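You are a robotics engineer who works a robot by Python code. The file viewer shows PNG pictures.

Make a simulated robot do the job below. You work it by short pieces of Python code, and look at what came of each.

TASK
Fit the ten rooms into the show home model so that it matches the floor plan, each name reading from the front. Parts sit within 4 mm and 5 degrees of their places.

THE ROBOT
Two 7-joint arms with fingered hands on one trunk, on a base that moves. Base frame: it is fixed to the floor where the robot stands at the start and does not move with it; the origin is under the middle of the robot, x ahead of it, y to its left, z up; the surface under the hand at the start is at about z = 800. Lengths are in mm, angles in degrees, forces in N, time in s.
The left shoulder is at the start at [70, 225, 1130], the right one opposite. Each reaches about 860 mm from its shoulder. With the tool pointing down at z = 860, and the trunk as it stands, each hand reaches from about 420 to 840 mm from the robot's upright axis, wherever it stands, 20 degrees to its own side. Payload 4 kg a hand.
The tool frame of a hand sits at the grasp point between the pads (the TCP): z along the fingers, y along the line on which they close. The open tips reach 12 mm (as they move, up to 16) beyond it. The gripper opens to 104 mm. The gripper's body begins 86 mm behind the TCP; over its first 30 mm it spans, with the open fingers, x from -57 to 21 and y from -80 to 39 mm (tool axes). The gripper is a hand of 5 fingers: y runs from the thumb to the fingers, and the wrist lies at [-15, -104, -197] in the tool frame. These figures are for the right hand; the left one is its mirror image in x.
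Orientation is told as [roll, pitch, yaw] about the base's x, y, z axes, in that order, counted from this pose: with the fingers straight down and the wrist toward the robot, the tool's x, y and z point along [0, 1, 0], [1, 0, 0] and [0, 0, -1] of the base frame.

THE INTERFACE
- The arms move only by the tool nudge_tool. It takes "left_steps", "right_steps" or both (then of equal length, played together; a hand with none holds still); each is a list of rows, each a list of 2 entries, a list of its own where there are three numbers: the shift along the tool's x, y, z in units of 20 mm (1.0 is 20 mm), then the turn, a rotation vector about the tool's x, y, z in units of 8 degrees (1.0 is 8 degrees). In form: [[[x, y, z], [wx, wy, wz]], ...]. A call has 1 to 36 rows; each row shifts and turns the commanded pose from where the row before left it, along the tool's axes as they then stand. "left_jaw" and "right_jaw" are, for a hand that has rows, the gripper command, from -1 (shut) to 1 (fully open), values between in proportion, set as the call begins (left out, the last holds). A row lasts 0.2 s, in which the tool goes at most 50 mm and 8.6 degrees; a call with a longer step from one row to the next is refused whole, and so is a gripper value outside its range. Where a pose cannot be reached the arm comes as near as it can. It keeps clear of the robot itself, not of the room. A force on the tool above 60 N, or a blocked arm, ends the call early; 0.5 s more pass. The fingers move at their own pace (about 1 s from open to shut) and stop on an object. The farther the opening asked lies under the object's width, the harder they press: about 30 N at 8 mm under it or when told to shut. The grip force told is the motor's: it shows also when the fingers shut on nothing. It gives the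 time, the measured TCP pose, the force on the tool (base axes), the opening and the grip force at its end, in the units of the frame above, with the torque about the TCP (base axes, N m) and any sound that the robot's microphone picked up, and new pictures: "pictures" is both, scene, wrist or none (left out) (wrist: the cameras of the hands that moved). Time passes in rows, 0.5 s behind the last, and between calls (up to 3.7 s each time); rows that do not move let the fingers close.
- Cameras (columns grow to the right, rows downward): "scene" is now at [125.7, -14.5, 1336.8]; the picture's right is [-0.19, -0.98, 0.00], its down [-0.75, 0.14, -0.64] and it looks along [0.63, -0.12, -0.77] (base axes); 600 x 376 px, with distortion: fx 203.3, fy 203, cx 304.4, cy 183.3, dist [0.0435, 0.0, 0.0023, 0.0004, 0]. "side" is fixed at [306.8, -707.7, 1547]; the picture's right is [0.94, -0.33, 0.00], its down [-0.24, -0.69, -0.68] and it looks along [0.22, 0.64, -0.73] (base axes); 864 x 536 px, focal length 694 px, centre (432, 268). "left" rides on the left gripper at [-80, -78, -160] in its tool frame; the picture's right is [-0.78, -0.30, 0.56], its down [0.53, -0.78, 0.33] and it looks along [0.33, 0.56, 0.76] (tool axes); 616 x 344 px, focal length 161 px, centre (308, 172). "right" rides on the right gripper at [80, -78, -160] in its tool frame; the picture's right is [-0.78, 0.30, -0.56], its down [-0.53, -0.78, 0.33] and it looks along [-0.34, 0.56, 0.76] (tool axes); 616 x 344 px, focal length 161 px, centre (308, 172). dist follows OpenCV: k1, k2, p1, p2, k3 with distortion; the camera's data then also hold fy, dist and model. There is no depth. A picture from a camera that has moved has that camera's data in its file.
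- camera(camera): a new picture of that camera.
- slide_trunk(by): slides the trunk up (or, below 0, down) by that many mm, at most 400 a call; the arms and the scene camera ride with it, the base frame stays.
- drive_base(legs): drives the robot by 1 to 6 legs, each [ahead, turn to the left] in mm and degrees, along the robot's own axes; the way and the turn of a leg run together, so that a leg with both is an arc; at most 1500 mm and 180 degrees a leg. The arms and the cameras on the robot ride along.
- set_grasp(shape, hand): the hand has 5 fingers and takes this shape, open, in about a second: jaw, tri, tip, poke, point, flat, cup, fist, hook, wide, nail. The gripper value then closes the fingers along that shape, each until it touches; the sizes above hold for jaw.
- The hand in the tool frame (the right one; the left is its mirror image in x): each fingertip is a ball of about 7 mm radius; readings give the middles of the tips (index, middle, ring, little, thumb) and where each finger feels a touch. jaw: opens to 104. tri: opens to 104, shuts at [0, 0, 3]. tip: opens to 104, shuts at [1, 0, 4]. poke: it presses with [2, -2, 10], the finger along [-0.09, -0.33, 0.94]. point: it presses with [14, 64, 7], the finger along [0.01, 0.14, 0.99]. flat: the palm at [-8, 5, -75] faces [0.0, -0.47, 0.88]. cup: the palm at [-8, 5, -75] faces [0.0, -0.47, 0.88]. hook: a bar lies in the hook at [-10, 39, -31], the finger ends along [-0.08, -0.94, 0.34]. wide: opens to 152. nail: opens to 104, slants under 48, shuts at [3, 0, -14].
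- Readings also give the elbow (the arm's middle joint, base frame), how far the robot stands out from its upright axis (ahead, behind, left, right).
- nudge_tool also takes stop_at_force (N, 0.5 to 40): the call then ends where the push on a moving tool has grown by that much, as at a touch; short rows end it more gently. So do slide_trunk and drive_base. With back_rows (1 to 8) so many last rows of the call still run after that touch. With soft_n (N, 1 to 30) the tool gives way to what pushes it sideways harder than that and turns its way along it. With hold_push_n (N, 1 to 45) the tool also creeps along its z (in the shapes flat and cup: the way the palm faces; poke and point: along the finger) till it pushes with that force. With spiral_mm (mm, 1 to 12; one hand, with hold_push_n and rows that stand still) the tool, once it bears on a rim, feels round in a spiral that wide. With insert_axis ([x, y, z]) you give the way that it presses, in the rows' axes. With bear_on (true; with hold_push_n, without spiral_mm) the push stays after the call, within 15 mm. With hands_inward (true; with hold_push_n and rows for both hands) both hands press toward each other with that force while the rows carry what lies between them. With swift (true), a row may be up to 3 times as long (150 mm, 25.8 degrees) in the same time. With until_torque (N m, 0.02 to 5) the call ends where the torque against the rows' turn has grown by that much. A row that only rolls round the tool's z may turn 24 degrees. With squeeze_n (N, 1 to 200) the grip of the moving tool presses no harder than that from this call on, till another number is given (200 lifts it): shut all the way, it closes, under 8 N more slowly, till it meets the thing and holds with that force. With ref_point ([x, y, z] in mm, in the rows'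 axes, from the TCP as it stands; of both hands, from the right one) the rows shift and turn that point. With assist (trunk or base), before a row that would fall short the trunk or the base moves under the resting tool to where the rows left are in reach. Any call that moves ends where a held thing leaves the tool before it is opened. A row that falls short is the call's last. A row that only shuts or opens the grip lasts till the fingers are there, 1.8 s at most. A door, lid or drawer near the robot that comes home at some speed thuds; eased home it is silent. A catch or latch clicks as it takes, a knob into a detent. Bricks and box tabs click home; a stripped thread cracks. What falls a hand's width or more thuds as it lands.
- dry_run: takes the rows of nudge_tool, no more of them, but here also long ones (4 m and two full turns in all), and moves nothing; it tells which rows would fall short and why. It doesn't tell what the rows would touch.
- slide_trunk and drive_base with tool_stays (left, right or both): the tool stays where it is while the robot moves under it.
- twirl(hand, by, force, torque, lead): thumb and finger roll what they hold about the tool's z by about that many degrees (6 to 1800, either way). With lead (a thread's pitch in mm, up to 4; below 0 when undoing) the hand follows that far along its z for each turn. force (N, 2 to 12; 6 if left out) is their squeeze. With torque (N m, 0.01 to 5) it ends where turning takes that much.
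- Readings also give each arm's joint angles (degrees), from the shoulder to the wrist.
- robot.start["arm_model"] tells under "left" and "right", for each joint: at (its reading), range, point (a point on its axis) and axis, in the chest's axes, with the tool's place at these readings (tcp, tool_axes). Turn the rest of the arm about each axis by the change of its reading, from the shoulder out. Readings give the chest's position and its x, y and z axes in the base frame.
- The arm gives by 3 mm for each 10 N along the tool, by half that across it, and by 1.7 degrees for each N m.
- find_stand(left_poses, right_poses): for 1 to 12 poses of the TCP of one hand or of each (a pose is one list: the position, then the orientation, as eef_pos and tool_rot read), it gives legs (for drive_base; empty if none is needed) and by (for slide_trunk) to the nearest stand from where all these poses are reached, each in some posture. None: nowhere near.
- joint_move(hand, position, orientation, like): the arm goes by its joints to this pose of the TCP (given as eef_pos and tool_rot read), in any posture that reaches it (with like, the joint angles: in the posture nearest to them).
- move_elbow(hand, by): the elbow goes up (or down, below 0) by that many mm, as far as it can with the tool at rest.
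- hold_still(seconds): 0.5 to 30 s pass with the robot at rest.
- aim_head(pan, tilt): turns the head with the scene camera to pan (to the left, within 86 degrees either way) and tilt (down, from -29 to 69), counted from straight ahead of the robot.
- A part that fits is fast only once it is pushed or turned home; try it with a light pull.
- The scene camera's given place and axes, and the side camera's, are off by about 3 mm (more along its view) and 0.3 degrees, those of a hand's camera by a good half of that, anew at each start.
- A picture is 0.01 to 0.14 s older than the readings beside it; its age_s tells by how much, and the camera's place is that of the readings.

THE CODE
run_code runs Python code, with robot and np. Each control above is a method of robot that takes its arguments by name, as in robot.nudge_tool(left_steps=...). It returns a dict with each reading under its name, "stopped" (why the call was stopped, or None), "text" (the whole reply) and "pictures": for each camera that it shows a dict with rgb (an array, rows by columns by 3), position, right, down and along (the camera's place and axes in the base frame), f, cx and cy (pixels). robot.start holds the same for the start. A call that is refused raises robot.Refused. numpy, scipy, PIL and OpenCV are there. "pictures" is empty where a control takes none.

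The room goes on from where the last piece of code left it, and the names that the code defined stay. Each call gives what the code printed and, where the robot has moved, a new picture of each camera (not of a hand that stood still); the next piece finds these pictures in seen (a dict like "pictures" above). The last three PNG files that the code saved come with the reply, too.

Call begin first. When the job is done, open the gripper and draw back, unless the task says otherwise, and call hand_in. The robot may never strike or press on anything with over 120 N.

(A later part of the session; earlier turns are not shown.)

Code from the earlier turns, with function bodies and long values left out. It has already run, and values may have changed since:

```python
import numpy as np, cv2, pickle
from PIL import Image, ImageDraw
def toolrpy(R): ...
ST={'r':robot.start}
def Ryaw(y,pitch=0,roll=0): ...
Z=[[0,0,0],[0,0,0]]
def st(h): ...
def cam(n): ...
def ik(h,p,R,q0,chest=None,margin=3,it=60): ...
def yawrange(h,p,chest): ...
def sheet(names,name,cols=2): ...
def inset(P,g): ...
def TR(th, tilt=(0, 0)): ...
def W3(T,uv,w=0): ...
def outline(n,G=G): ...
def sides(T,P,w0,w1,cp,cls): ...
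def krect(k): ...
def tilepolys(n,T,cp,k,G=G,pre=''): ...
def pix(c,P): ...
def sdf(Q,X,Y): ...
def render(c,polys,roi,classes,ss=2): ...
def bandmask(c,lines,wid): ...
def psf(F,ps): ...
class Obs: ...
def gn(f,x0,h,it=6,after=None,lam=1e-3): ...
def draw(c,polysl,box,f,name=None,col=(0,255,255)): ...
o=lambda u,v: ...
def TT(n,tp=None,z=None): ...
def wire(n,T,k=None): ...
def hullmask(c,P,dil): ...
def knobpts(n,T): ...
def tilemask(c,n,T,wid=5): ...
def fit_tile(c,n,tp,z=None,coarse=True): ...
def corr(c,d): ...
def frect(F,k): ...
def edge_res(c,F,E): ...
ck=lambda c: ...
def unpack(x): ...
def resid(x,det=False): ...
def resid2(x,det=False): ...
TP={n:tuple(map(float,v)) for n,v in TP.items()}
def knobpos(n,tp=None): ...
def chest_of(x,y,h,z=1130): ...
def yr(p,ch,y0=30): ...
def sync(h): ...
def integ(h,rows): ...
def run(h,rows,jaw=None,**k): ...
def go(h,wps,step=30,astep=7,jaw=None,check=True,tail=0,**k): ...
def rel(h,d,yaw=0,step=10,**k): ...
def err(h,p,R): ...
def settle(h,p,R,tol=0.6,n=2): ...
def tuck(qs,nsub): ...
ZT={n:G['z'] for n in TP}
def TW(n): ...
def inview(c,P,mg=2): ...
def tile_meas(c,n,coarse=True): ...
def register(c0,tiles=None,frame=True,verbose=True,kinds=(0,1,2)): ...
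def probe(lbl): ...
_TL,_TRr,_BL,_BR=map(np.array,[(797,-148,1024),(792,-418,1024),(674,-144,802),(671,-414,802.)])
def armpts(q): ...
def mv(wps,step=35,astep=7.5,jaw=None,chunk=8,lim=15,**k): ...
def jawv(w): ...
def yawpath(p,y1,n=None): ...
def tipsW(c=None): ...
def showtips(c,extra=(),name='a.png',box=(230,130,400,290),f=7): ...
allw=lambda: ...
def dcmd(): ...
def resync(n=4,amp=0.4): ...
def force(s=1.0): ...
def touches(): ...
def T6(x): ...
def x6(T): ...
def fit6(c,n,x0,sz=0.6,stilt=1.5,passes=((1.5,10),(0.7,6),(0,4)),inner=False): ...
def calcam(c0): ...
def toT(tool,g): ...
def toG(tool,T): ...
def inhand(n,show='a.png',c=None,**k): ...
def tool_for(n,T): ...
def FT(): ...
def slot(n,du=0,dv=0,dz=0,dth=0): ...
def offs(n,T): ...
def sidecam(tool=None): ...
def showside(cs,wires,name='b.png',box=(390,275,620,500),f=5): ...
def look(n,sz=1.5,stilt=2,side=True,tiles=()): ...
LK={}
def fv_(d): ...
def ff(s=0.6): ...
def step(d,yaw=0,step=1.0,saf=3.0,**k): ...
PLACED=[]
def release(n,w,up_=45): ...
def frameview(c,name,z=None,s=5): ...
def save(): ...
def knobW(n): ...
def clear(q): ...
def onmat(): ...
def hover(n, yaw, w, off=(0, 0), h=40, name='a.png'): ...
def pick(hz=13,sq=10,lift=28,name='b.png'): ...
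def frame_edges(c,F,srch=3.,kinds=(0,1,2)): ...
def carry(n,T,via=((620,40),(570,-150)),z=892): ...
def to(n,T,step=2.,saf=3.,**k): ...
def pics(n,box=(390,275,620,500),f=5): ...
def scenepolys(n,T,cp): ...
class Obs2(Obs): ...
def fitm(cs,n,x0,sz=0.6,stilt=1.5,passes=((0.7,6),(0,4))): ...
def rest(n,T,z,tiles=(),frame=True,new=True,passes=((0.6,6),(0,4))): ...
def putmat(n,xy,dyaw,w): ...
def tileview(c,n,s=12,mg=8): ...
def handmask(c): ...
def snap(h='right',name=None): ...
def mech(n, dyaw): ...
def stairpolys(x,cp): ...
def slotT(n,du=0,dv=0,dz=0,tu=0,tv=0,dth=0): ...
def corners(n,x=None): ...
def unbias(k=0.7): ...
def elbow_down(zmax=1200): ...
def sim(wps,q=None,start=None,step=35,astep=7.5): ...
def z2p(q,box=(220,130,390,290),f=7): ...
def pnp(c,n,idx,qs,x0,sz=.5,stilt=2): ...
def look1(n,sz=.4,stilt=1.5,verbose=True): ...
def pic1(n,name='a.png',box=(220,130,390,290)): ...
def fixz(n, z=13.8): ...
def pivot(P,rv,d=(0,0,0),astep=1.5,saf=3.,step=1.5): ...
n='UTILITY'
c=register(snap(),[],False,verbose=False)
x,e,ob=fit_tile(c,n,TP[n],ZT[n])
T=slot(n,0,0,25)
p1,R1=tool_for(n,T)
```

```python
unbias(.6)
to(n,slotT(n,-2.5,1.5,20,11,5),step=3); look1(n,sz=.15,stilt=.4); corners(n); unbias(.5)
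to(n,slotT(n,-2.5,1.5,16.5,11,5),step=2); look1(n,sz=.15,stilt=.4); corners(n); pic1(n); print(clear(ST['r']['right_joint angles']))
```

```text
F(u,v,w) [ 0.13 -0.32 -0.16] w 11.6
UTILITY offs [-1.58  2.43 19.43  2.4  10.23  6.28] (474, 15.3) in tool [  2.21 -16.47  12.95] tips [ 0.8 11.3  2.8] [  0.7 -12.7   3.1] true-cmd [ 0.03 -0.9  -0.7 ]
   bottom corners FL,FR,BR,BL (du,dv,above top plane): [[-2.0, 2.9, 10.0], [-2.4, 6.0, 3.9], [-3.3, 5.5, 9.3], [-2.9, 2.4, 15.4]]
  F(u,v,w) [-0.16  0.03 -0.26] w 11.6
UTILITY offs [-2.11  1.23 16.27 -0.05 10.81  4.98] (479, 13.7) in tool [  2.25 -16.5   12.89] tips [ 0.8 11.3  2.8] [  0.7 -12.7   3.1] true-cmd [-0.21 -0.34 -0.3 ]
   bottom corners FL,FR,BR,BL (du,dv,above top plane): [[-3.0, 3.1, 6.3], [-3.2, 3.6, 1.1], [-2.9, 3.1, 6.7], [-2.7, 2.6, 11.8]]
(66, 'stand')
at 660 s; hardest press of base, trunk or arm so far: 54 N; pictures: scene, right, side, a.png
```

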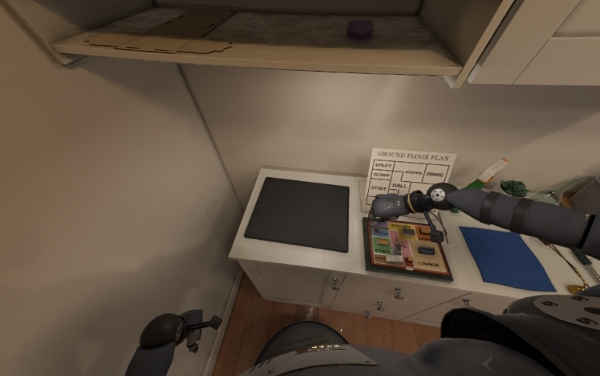

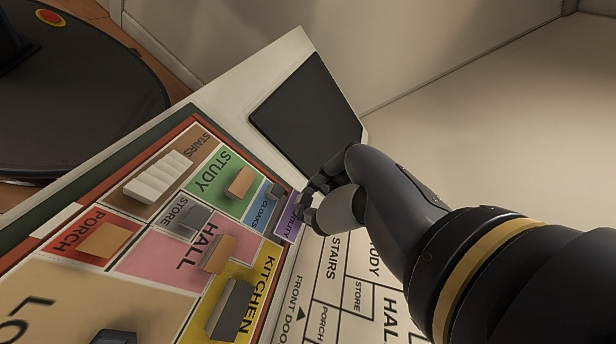

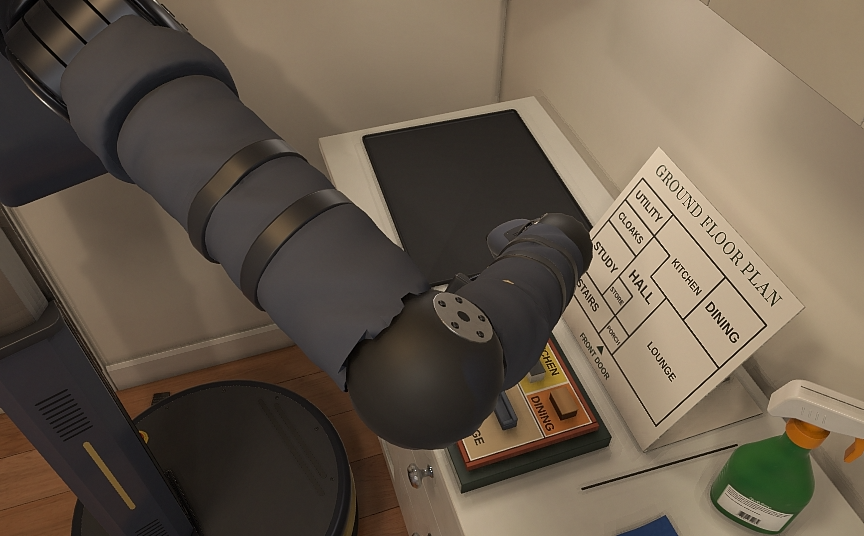

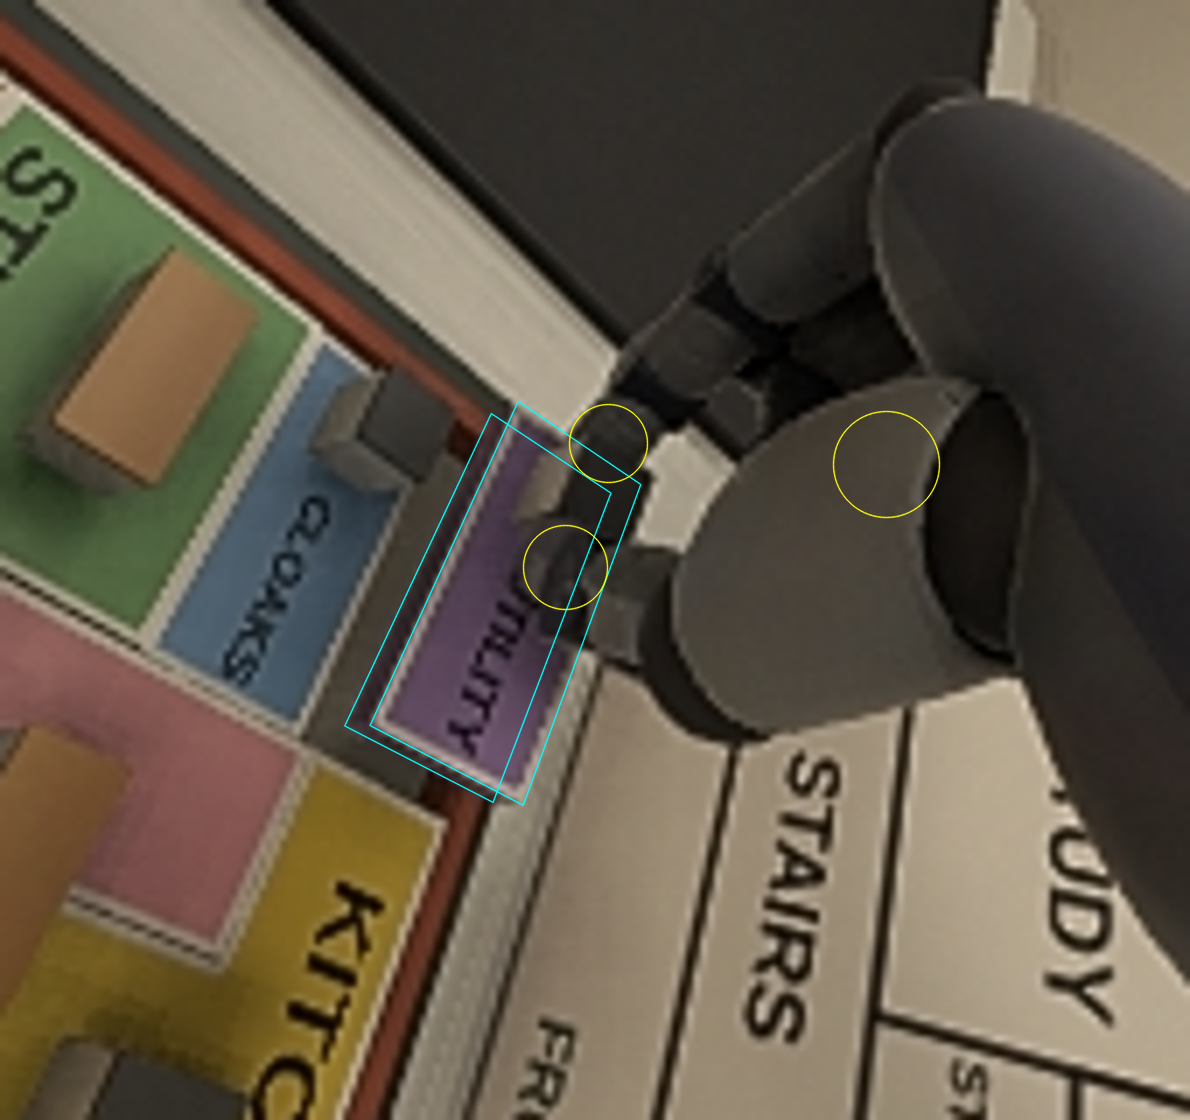

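```python
r,f=step((0,0,-5),step=1.3,saf=1.5)
if not r['stopped'] and f[2]<0.8:
    r,f=step((3.3,-3.2,0),step=1.3,saf=1.5)
look1(n,sz=.15,stilt=.4); corners(n); pic1(n)
```

```text
step (0, 0, -5) F(u,v,w) [-0.45 -0.12 -0.19] w 11.5
  step (3.3, -3.2, 0) F(u,v,w) [-0.16 -0.26  0.17] w 11.5
UTILITY offs [ 0.98  0.   12.39  1.75 11.38  3.82] (470, 15.8) in tool [  0.84 -16.35  13.51] tips [ 0.8 11.7  3.7] [  0.1 -12.    3.2] true-cmd [ 0.26 -0.33  1.12]
   bottom corners FL,FR,BR,BL (du,dv,above top plane): [[0.7, 1.2, 1.4], [0.6, 3.4, -2.1], [-0.1, 2.8, 3.8], [0.0, 0.6, 7.4]]
at 663 s; hardest press of base, trunk or arm so far: 54 N; pictures: scene, right, side, a.png
```

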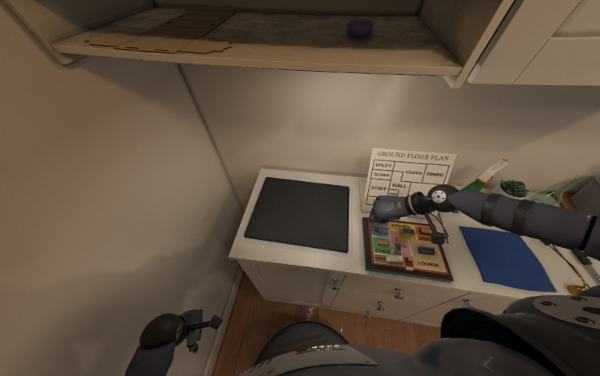

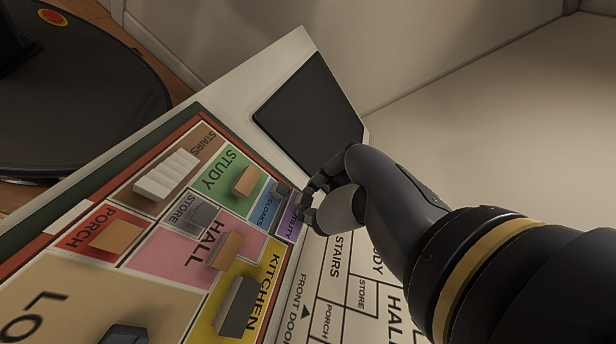

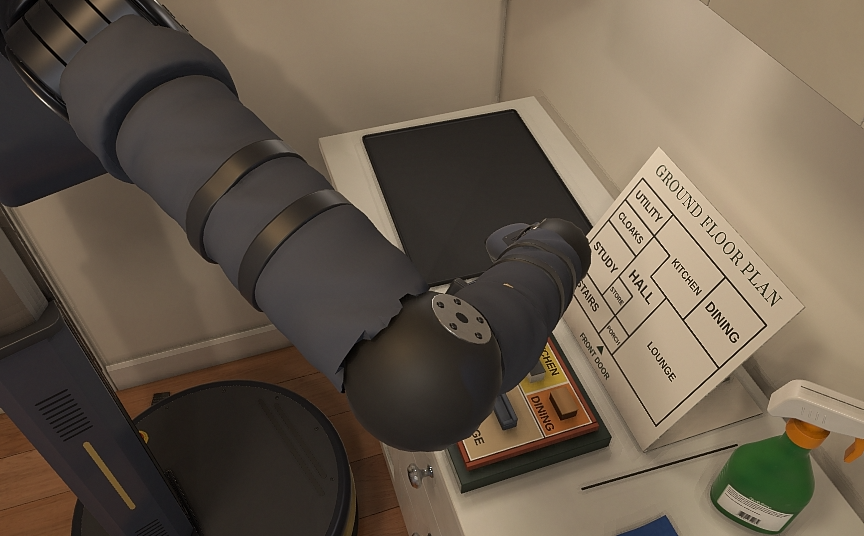

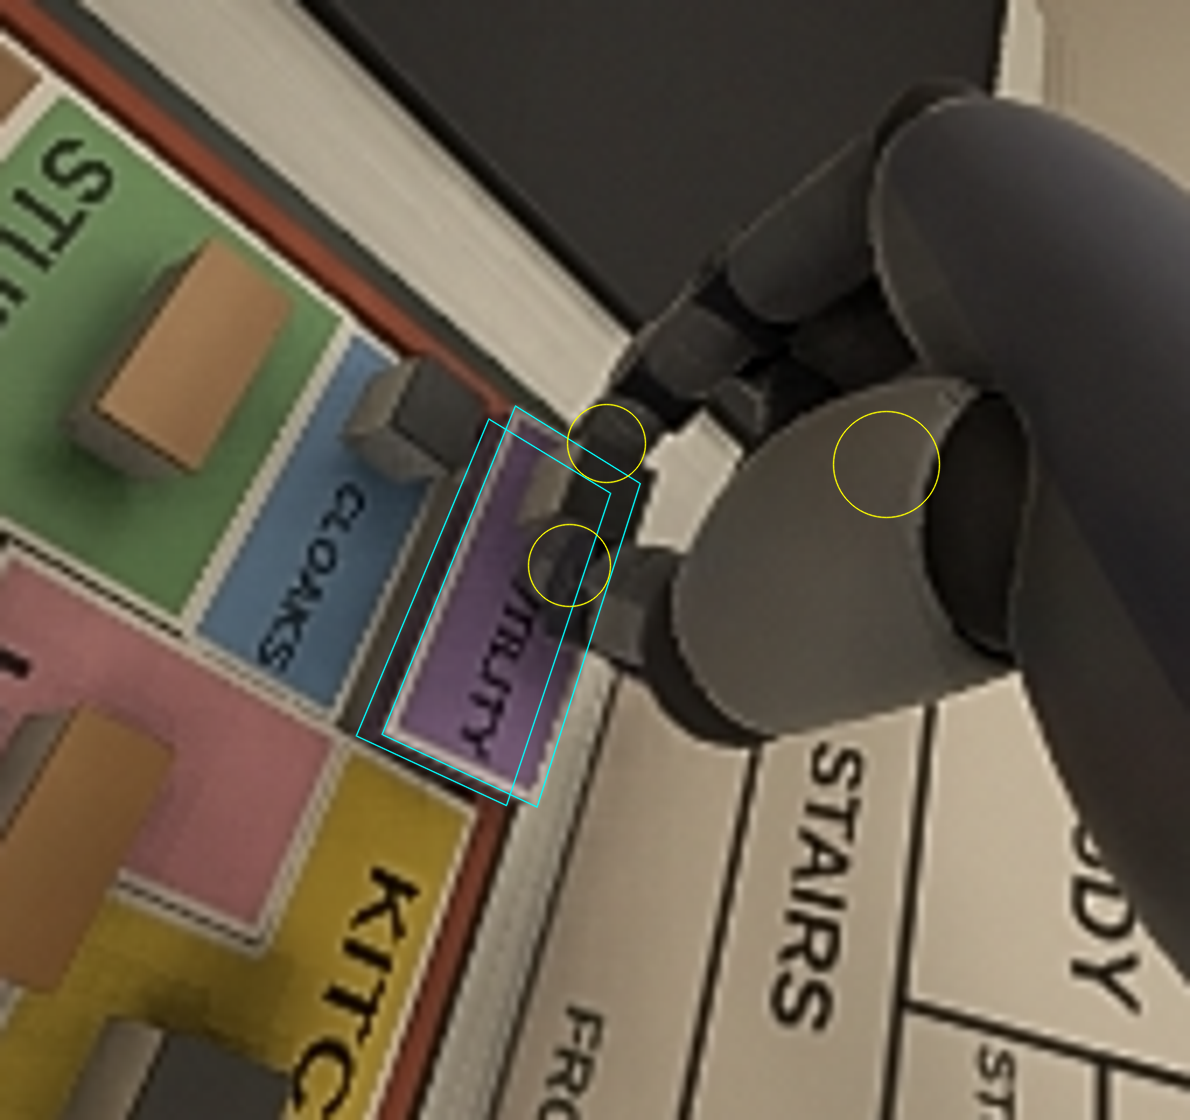

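```python
r,f=step((0.6,-1.5,-1.2),step=1,saf=1.5)
for i in range(2):
    if f[0]<-0.5: break
    r,f=step((0.7,0,0),saf=1.5)
look1(n,sz=.15,stilt=.4); corners(n)
P=W3(FT(),np.array([[-45+1.4,50.]]))[0]
r,f=pivot(P,(0,-4,0),(0,0,0),astep=1,saf=1.5)
look1(n,sz=.15,stilt=.4); corners(n); pic1(n)
```

```text
step (0.6, -1.5, -1.2) F(u,v,w) [ 0.66 -0.2   0.09] w 11.5
  step (0.7, 0, 0) F(u,v,w) [-0.13 -0.02 -0.18] w 9.3
  step (0.7, 0, 0) F(u,v,w) [ 0.26 -0.21 -0.6 ] w 8.9
UTILITY offs [ 1.06 -2.53 10.27  0.16 11.44  2.91] (459, 16.1) in tool [  1.48 -15.99  13.43] tips [ 1.6 11.6  3.6] [  1.2 -12.6   3.2] true-cmd [-0.08  1.26  0.23]
   bottom corners FL,FR,BR,BL (du,dv,above top plane): [[0.6, -0.5, -1.0], [0.5, -0.0, -4.0], [0.5, -0.6, 1.9], [0.6, -1.1, 4.9]]
  pivot (0, -4, 0) (0, 0, 0) F(u,v,w) [-0.14 -0.06  0.24]
UTILITY offs [ 1.31 -1.85  8.06  0.55 11.18 -0.88] (443, 19.4) in tool [  1.54 -15.99  13.47] tips [ 1.6 11.6  3.6] [  1.2 -12.6   3.2] true-cmd [0.64 0.28 0.21]
   bottom corners FL,FR,BR,BL (du,dv,above top plane): [[1.6, 0.1, -5.1], [1.6, 0.6, -4.1], [1.3, 0.0, 1.6], [1.3, -0.4, 0.6]]
at 668 s; hardest press of base, trunk or arm so far: 54 N; pictures: scene, right, side, a.png
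```

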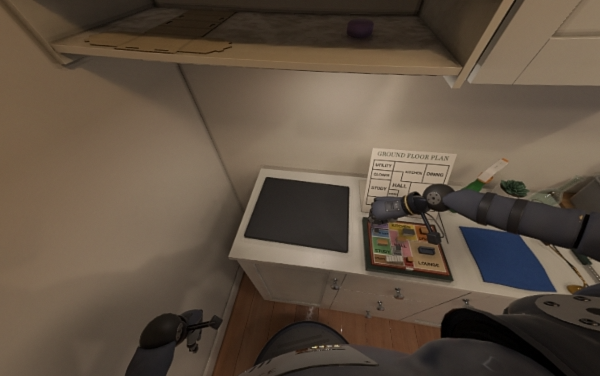

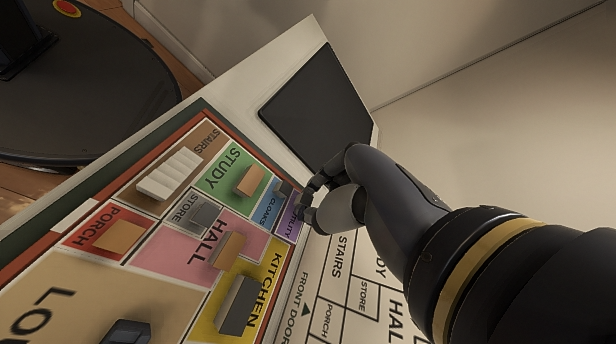

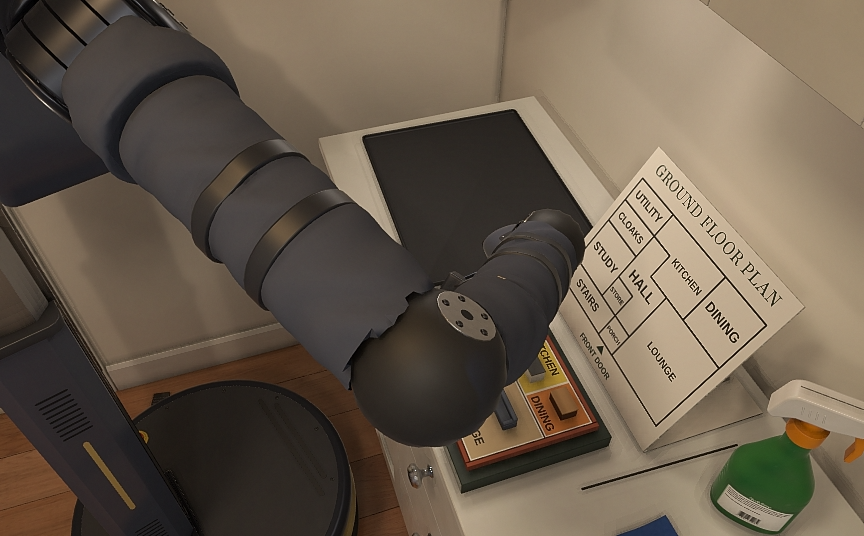

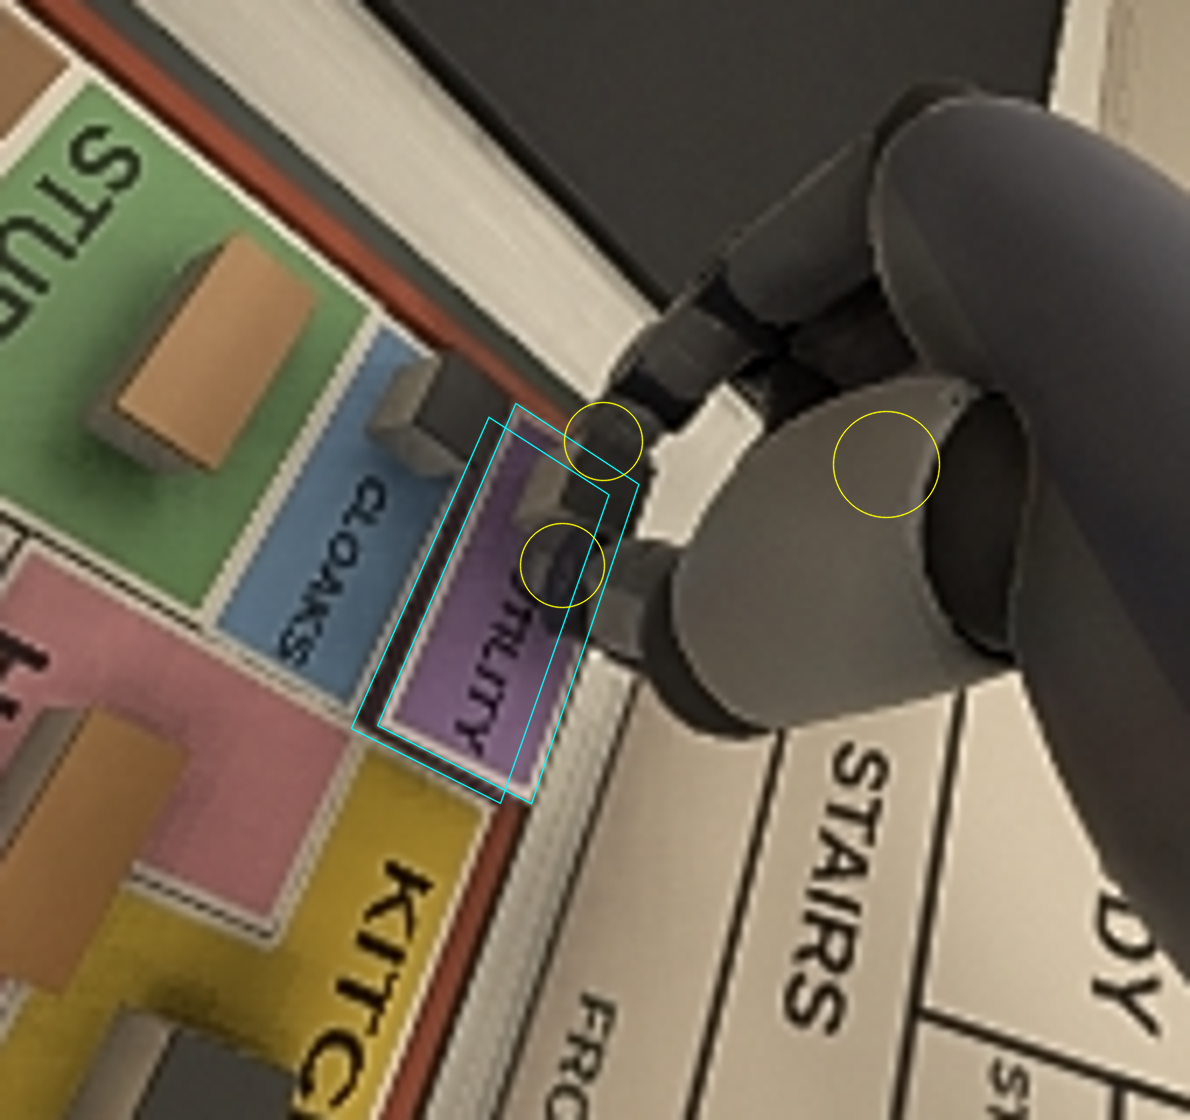

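```python
r,f=step((-0.3,-1.0,0),saf=1.5)
P=W3(FT(),np.array([[-75,45-1.2]]))[0]
r,f=pivot(P,(-6,0.4,0),(0,0,0),astep=1.5,saf=1.5)
if f[2]<0.8 and not r['stopped']: r,f=pivot(P,(-5,0.3,0),(0,0,0),astep=1.5,saf=1.5)
look1(n,sz=.15,stilt=.4); corners(n); pic1(n); print(clear(ST['r']['right_joint angles']))
```

```text
step (-0.3, -1.0, 0) F(u,v,w) [-0.17 -0.11 -0.35] w 8.8
  pivot (-6, 0.4, 0) (0, 0, 0) F(u,v,w) [ 0.12 -0.14 -0.43]
  pivot (-5, 0.3, 0) (0, 0, 0) F(u,v,w) [ 0.06 -0.27 -0.59]
UTILITY offs [ 0.4  -0.91  6.1   2.38  1.21 -0.97] (454, 9.8) in tool [  0.6  -16.12  13.29] tips [ 1.6 11.6  3.6] [  0.7 -12.1   3.3] true-cmd [0.36 1.13 0.59]
   bottom corners FL,FR,BR,BL (du,dv,above top plane): [[1.2, -1.9, -4.7], [1.2, 0.6, -3.7], [-0.1, 0.5, -3.1], [-0.0, -1.9, -4.1]]
(54, 'stand')
at 673 s; hardest press of base, trunk or arm so far: 54 N; pictures: scene, right, side, a.png
```

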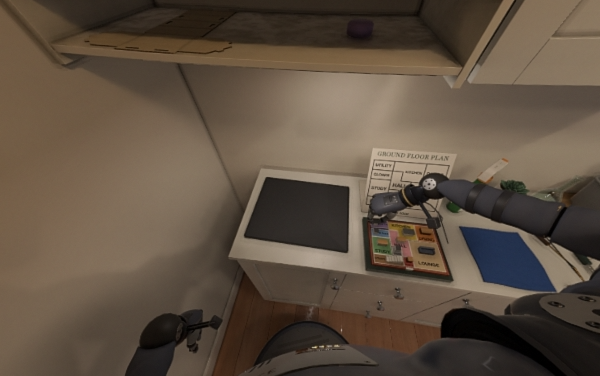

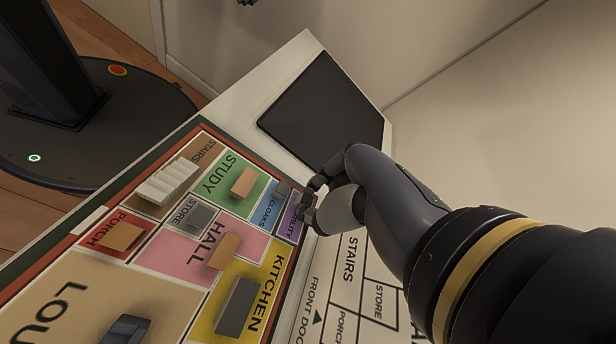

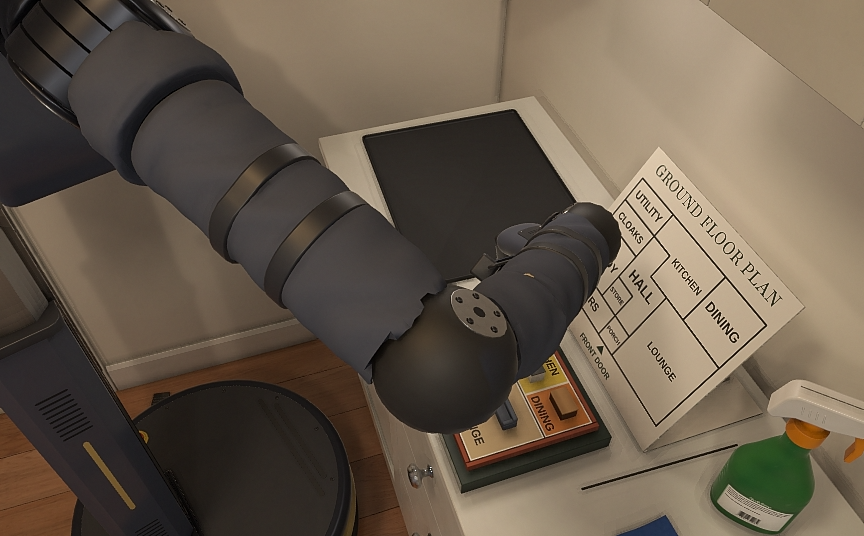

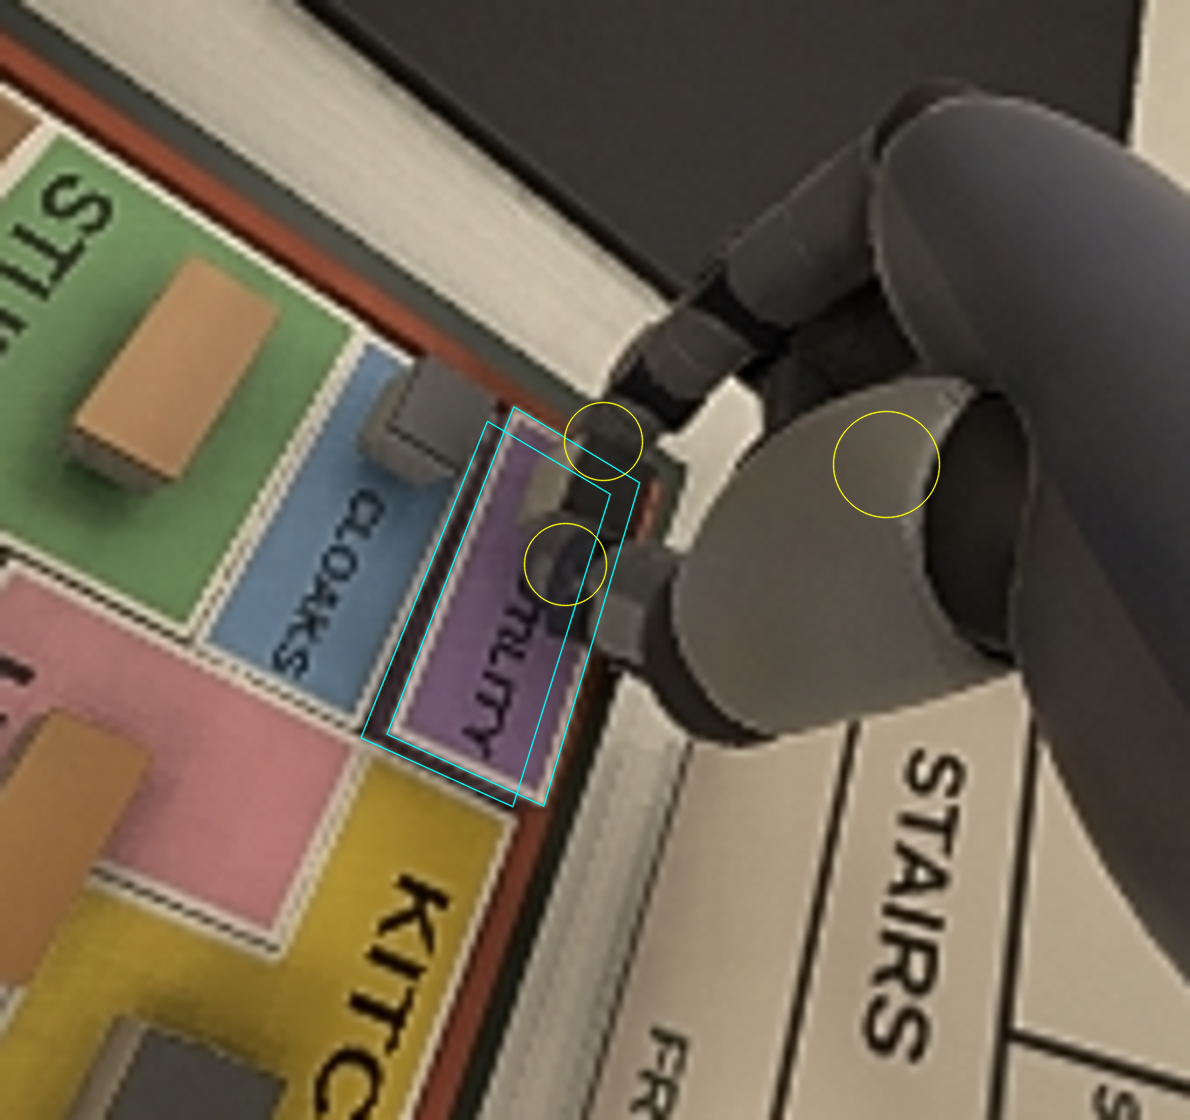

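```python
r,f=step((0,0.3,-4.5),yaw=-2,step=1.2,saf=2)
for i in range(5):
    if f[2]>0.8: break
    r,f=step((0,0,-0.9),saf=2)
look1(n,sz=.15,stilt=.4); corners(n); pic1(n); st('right')
```

```text
step (0, 0.3, -4.5) F(u,v,w) [0.5  0.15 0.06] w 12.3
  step (0, 0, -0.9) F(u,v,w) [-0.18  0.12  0.09] w 9.8
STOPPED: stopped in row 1 (right hand): the force on the tool changed by as much as was asked; the commanded pose now lies on the row's line, as far along as the tool got
  step (0, 0, -0.9) F(u,v,w) [0.06 0.16 0.86] w 9.3
UTILITY offs [ 0.54 -1.49 -0.19 -0.85  0.17  0.11] (461, 10.3) in tool [  1.67 -16.12  13.25] tips [ 0.3 12.   3.6] [  1.2 -11.8   3.3] true-cmd [ 0.15 -0.76  0.26]
   bottom corners FL,FR,BR,BL (du,dv,above top plane): [[0.3, -1.0, -10.2], [0.3, -1.9, -10.3], [0.7, -1.9, -10.2], [0.7, -1.0, -10.1]]
right pos [605.9, -178.6, 847.4] rot [-1.2, -0.4, 88.8] F [-0.9, 0.3, 0.0] w 9.3 gf 10.0 q [32.5, 70.5, -61.8, 96.5, 106.6, -43.5, -68.9] elb [397.4, -460.8, 1175.0]
at 678 s; hardest press of base, trunk or arm so far: 54 N; pictures: scene, right, side, a.png
```

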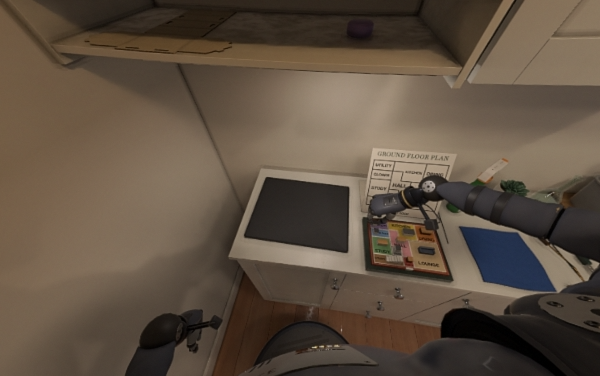

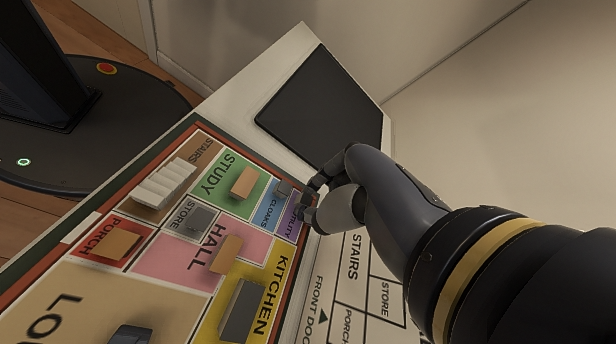

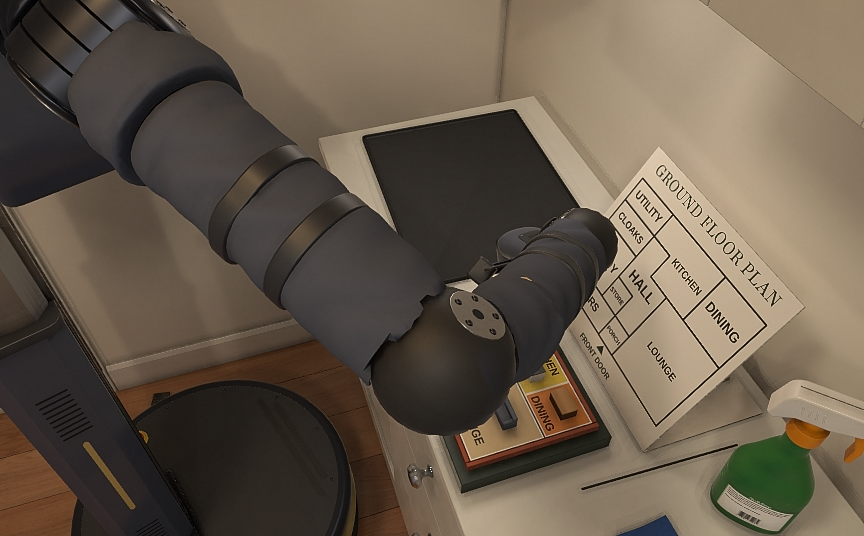

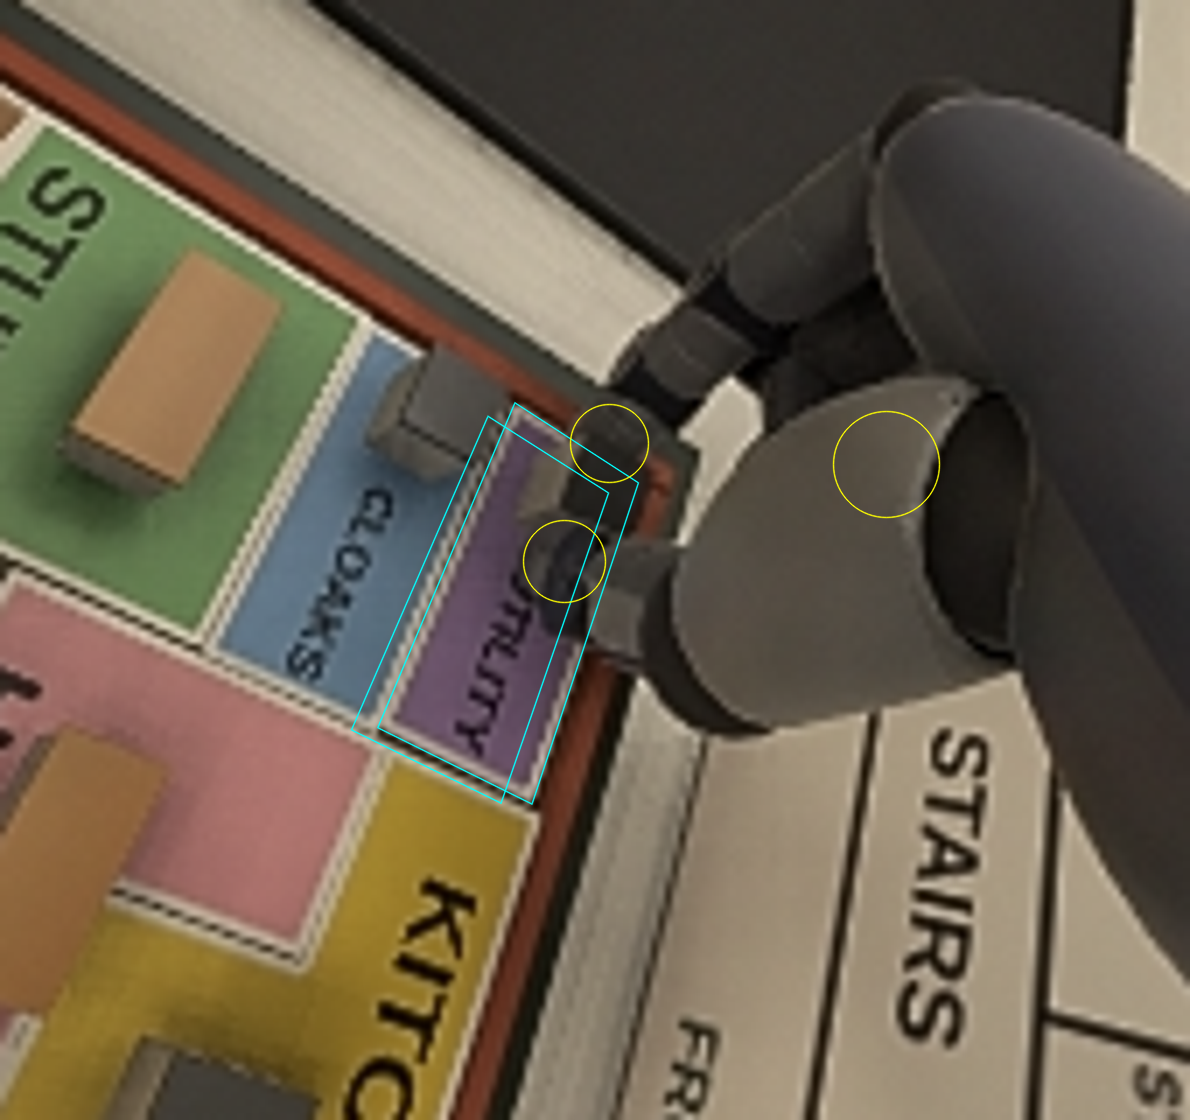

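```python
step((0,0.8,0),yaw=0.6,saf=2)
T=release(n,25,up_=55); PLACED.append(n)
mv([((590,-215,905),Ryaw(45)),((590,-300,905),Ryaw(0))])
rest(n,slot(n,0.5,-1),FT()[0][2]); frameview(LK['c'],'b.png'); save(); st('right')
```

```text
step (0, 0.8, 0) F(u,v,w) [-0.3   0.3   0.15] w 9.2
released 21.9 [] [ 0.32 -0.16  0.03]
NOTE off [ 2.7  3.8 -2.6] [-0.2  0.   0.5]
UTILITY rests at [ 604.32 -195.45  834.77   -2.03   -0.24    0.21] offs [ 0.64 -1.39  0.3  -1.19 -0.21 -0.24] [(523, 11.5)]
right pos [587.3, -303.8, 907.6] rot [0.2, 0.0, -0.5] F [-0.3, -0.1, 0.3] w 21.9 gf 0.1 q [26.5, 95.8, -68.9, 125.7, 18.0, -41.9, 90.6] elb [330.7, -513.3, 1297.9]
at 689 s; hardest press of base, trunk or arm so far: 54 N; pictures: scene, right, side, b.png
```

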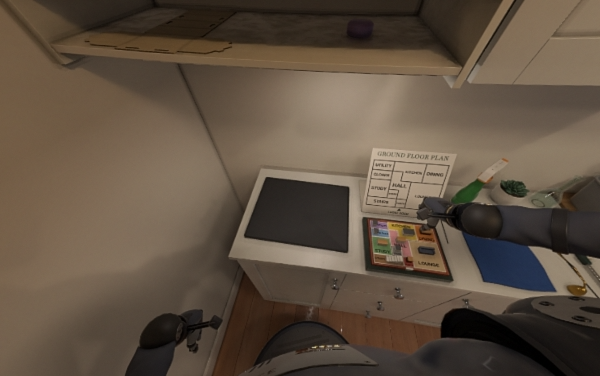

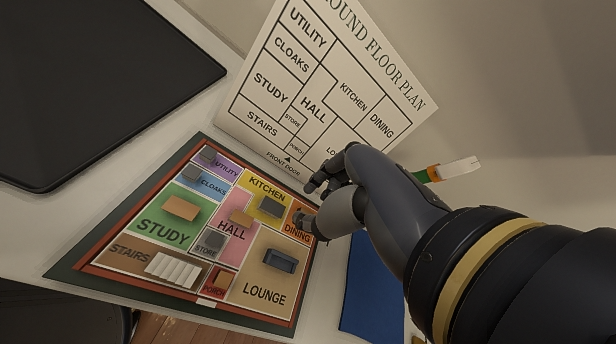

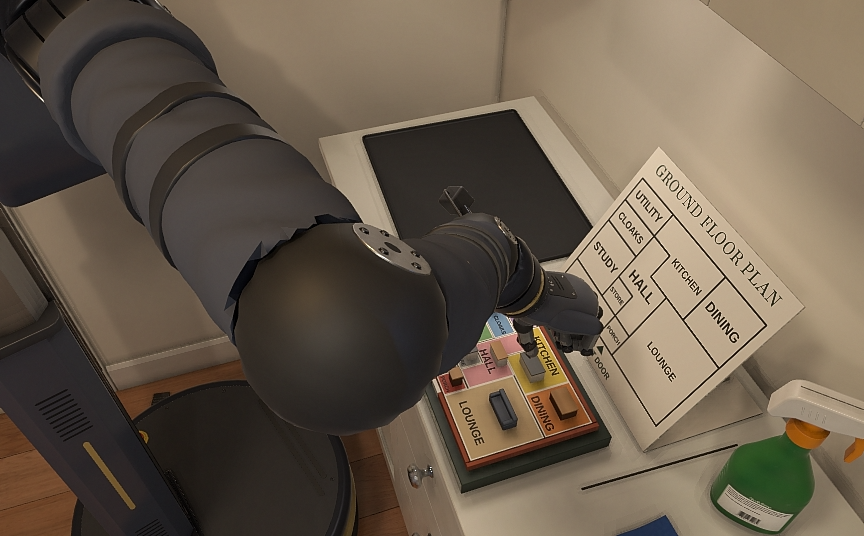

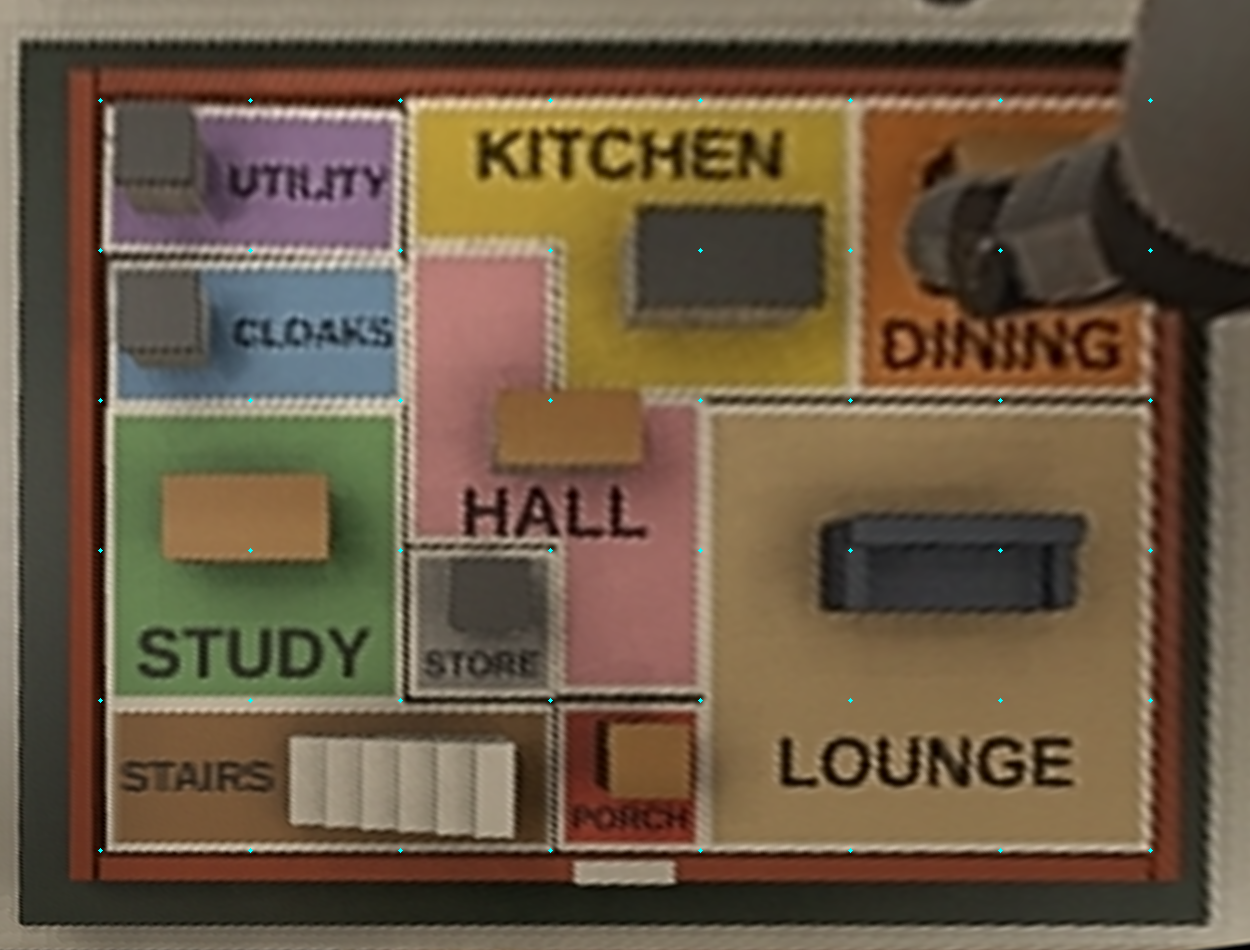

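```python
cH=LK['c']
mv([((580,-150,925),Ryaw(5))]); elbow_down(1150)
mv([((590,30,960),Ryaw(10))]); elbow_down(1150)
r=run('right',[Z]*5,jaw=1); st('right'); print(clear(ST['r']['right_joint angles']),touches())
cs=sidecam(); cs['occ']=[]
for t in PLACED:
    x0=[TP[t][0],TP[t][1],FT()[0][2],TP[t][2],0,0]
    x,obs=fitm([cH,cs],t,x0,sz=1,stilt=1.5,passes=((0.6,6),(0,4)))
    print('%-8s'%t,'du,dv,dz,yaw,tilt',offs(t,T6(x)).round(1),[(o_.n,float(np.sqrt((o_.r**2).mean()).round(1))) for o_ in obs])
frameview(cs,'b.png')
# plan, rectified from the side camera
s_,t_=np.meshgrid(np.linspace(0,1,810),np.linspace(1,0,760))
P=(1-t_[...,None])*((1-s_[...,None])*_BL+s_[...,None]*_BR)+t_[...,None]*((1-s_[...,None])*_TL+s_[...,None]*_TRr)
uv=pix(cs,P).astype(np.float32); Image.fromarray(cv2.remap(cs['rgb'],uv[...,0],uv[...,1],cv2.INTER_CUBIC)).save('a.png')
```

```text
elbow [375.6, -463.7, 1154.9] (119, 'stand')
right pos [588.5, 29.8, 962.1] rot [-0.2, -0.2, 10.2] F [-0.1, 1.0, 0.4] w 94.5 gf 0.0 q [36.5, 31.9, -54.8, 123.3, 15.2, -99.8, 66.3] elb [455.0, -293.1, 1054.9]
(109, 'cupb') []
LOUNGE   du,dv,dz,yaw,tilt [ 0.5 -0.5 -0.1  0.  -0.1  0. ] [(1366, 8.8), (1406, 14.0)]
DINING   du,dv,dz,yaw,tilt [ 0.5  0.5  0.   0.1 -0.1  0. ] [(301, 9.9), (897, 13.3)]
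KITCHEN  du,dv,dz,yaw,tilt [ 1.4  0.5  0.1  0.2 -0.4  0.3] [(811, 10.4), (960, 12.2)]
HALL     du,dv,dz,yaw,tilt [ 1.3  0.9 -0.2  0.1 -0.3  0.2] [(1039, 13.0), (801, 13.1)]
PORCH    du,dv,dz,yaw,tilt [ 1.1 -0.4 -0.  -0.1 -0.1  0.2] [(495, 14.7), (275, 26.4)]
STAIRS   du,dv,dz,yaw,tilt [ 0.9 -0.5 -0.3  0.1  0.3 -0.3] [(1372, 11.2), (584, 20.6)]
STORE    du,dv,dz,yaw,tilt [ 1.6  0.4 -0.3 -0.1 -0.7 -0.7] [(447, 11.9), (242, 12.8)]
STUDY    du,dv,dz,yaw,tilt [ 0.8 -1.2 -0.5  0.1 -0.  -0.2] [(1182, 9.5), (567, 22.7)]
CLOAKS   du,dv,dz,yaw,tilt [ 1.4 -1.8  0.1  0.3 -0.  -0.4] [(642, 13.1), (454, 24.0)]
UTILITY  du,dv,dz,yaw,tilt [ 0.7 -1.3  0.  -1.1 -0.1  0.2] [(522, 11.5), (433, 16.8)]
at 700 s; hardest press of base, trunk or arm so far: 54 N; pictures: scene, right, side, b.png, a.png
```

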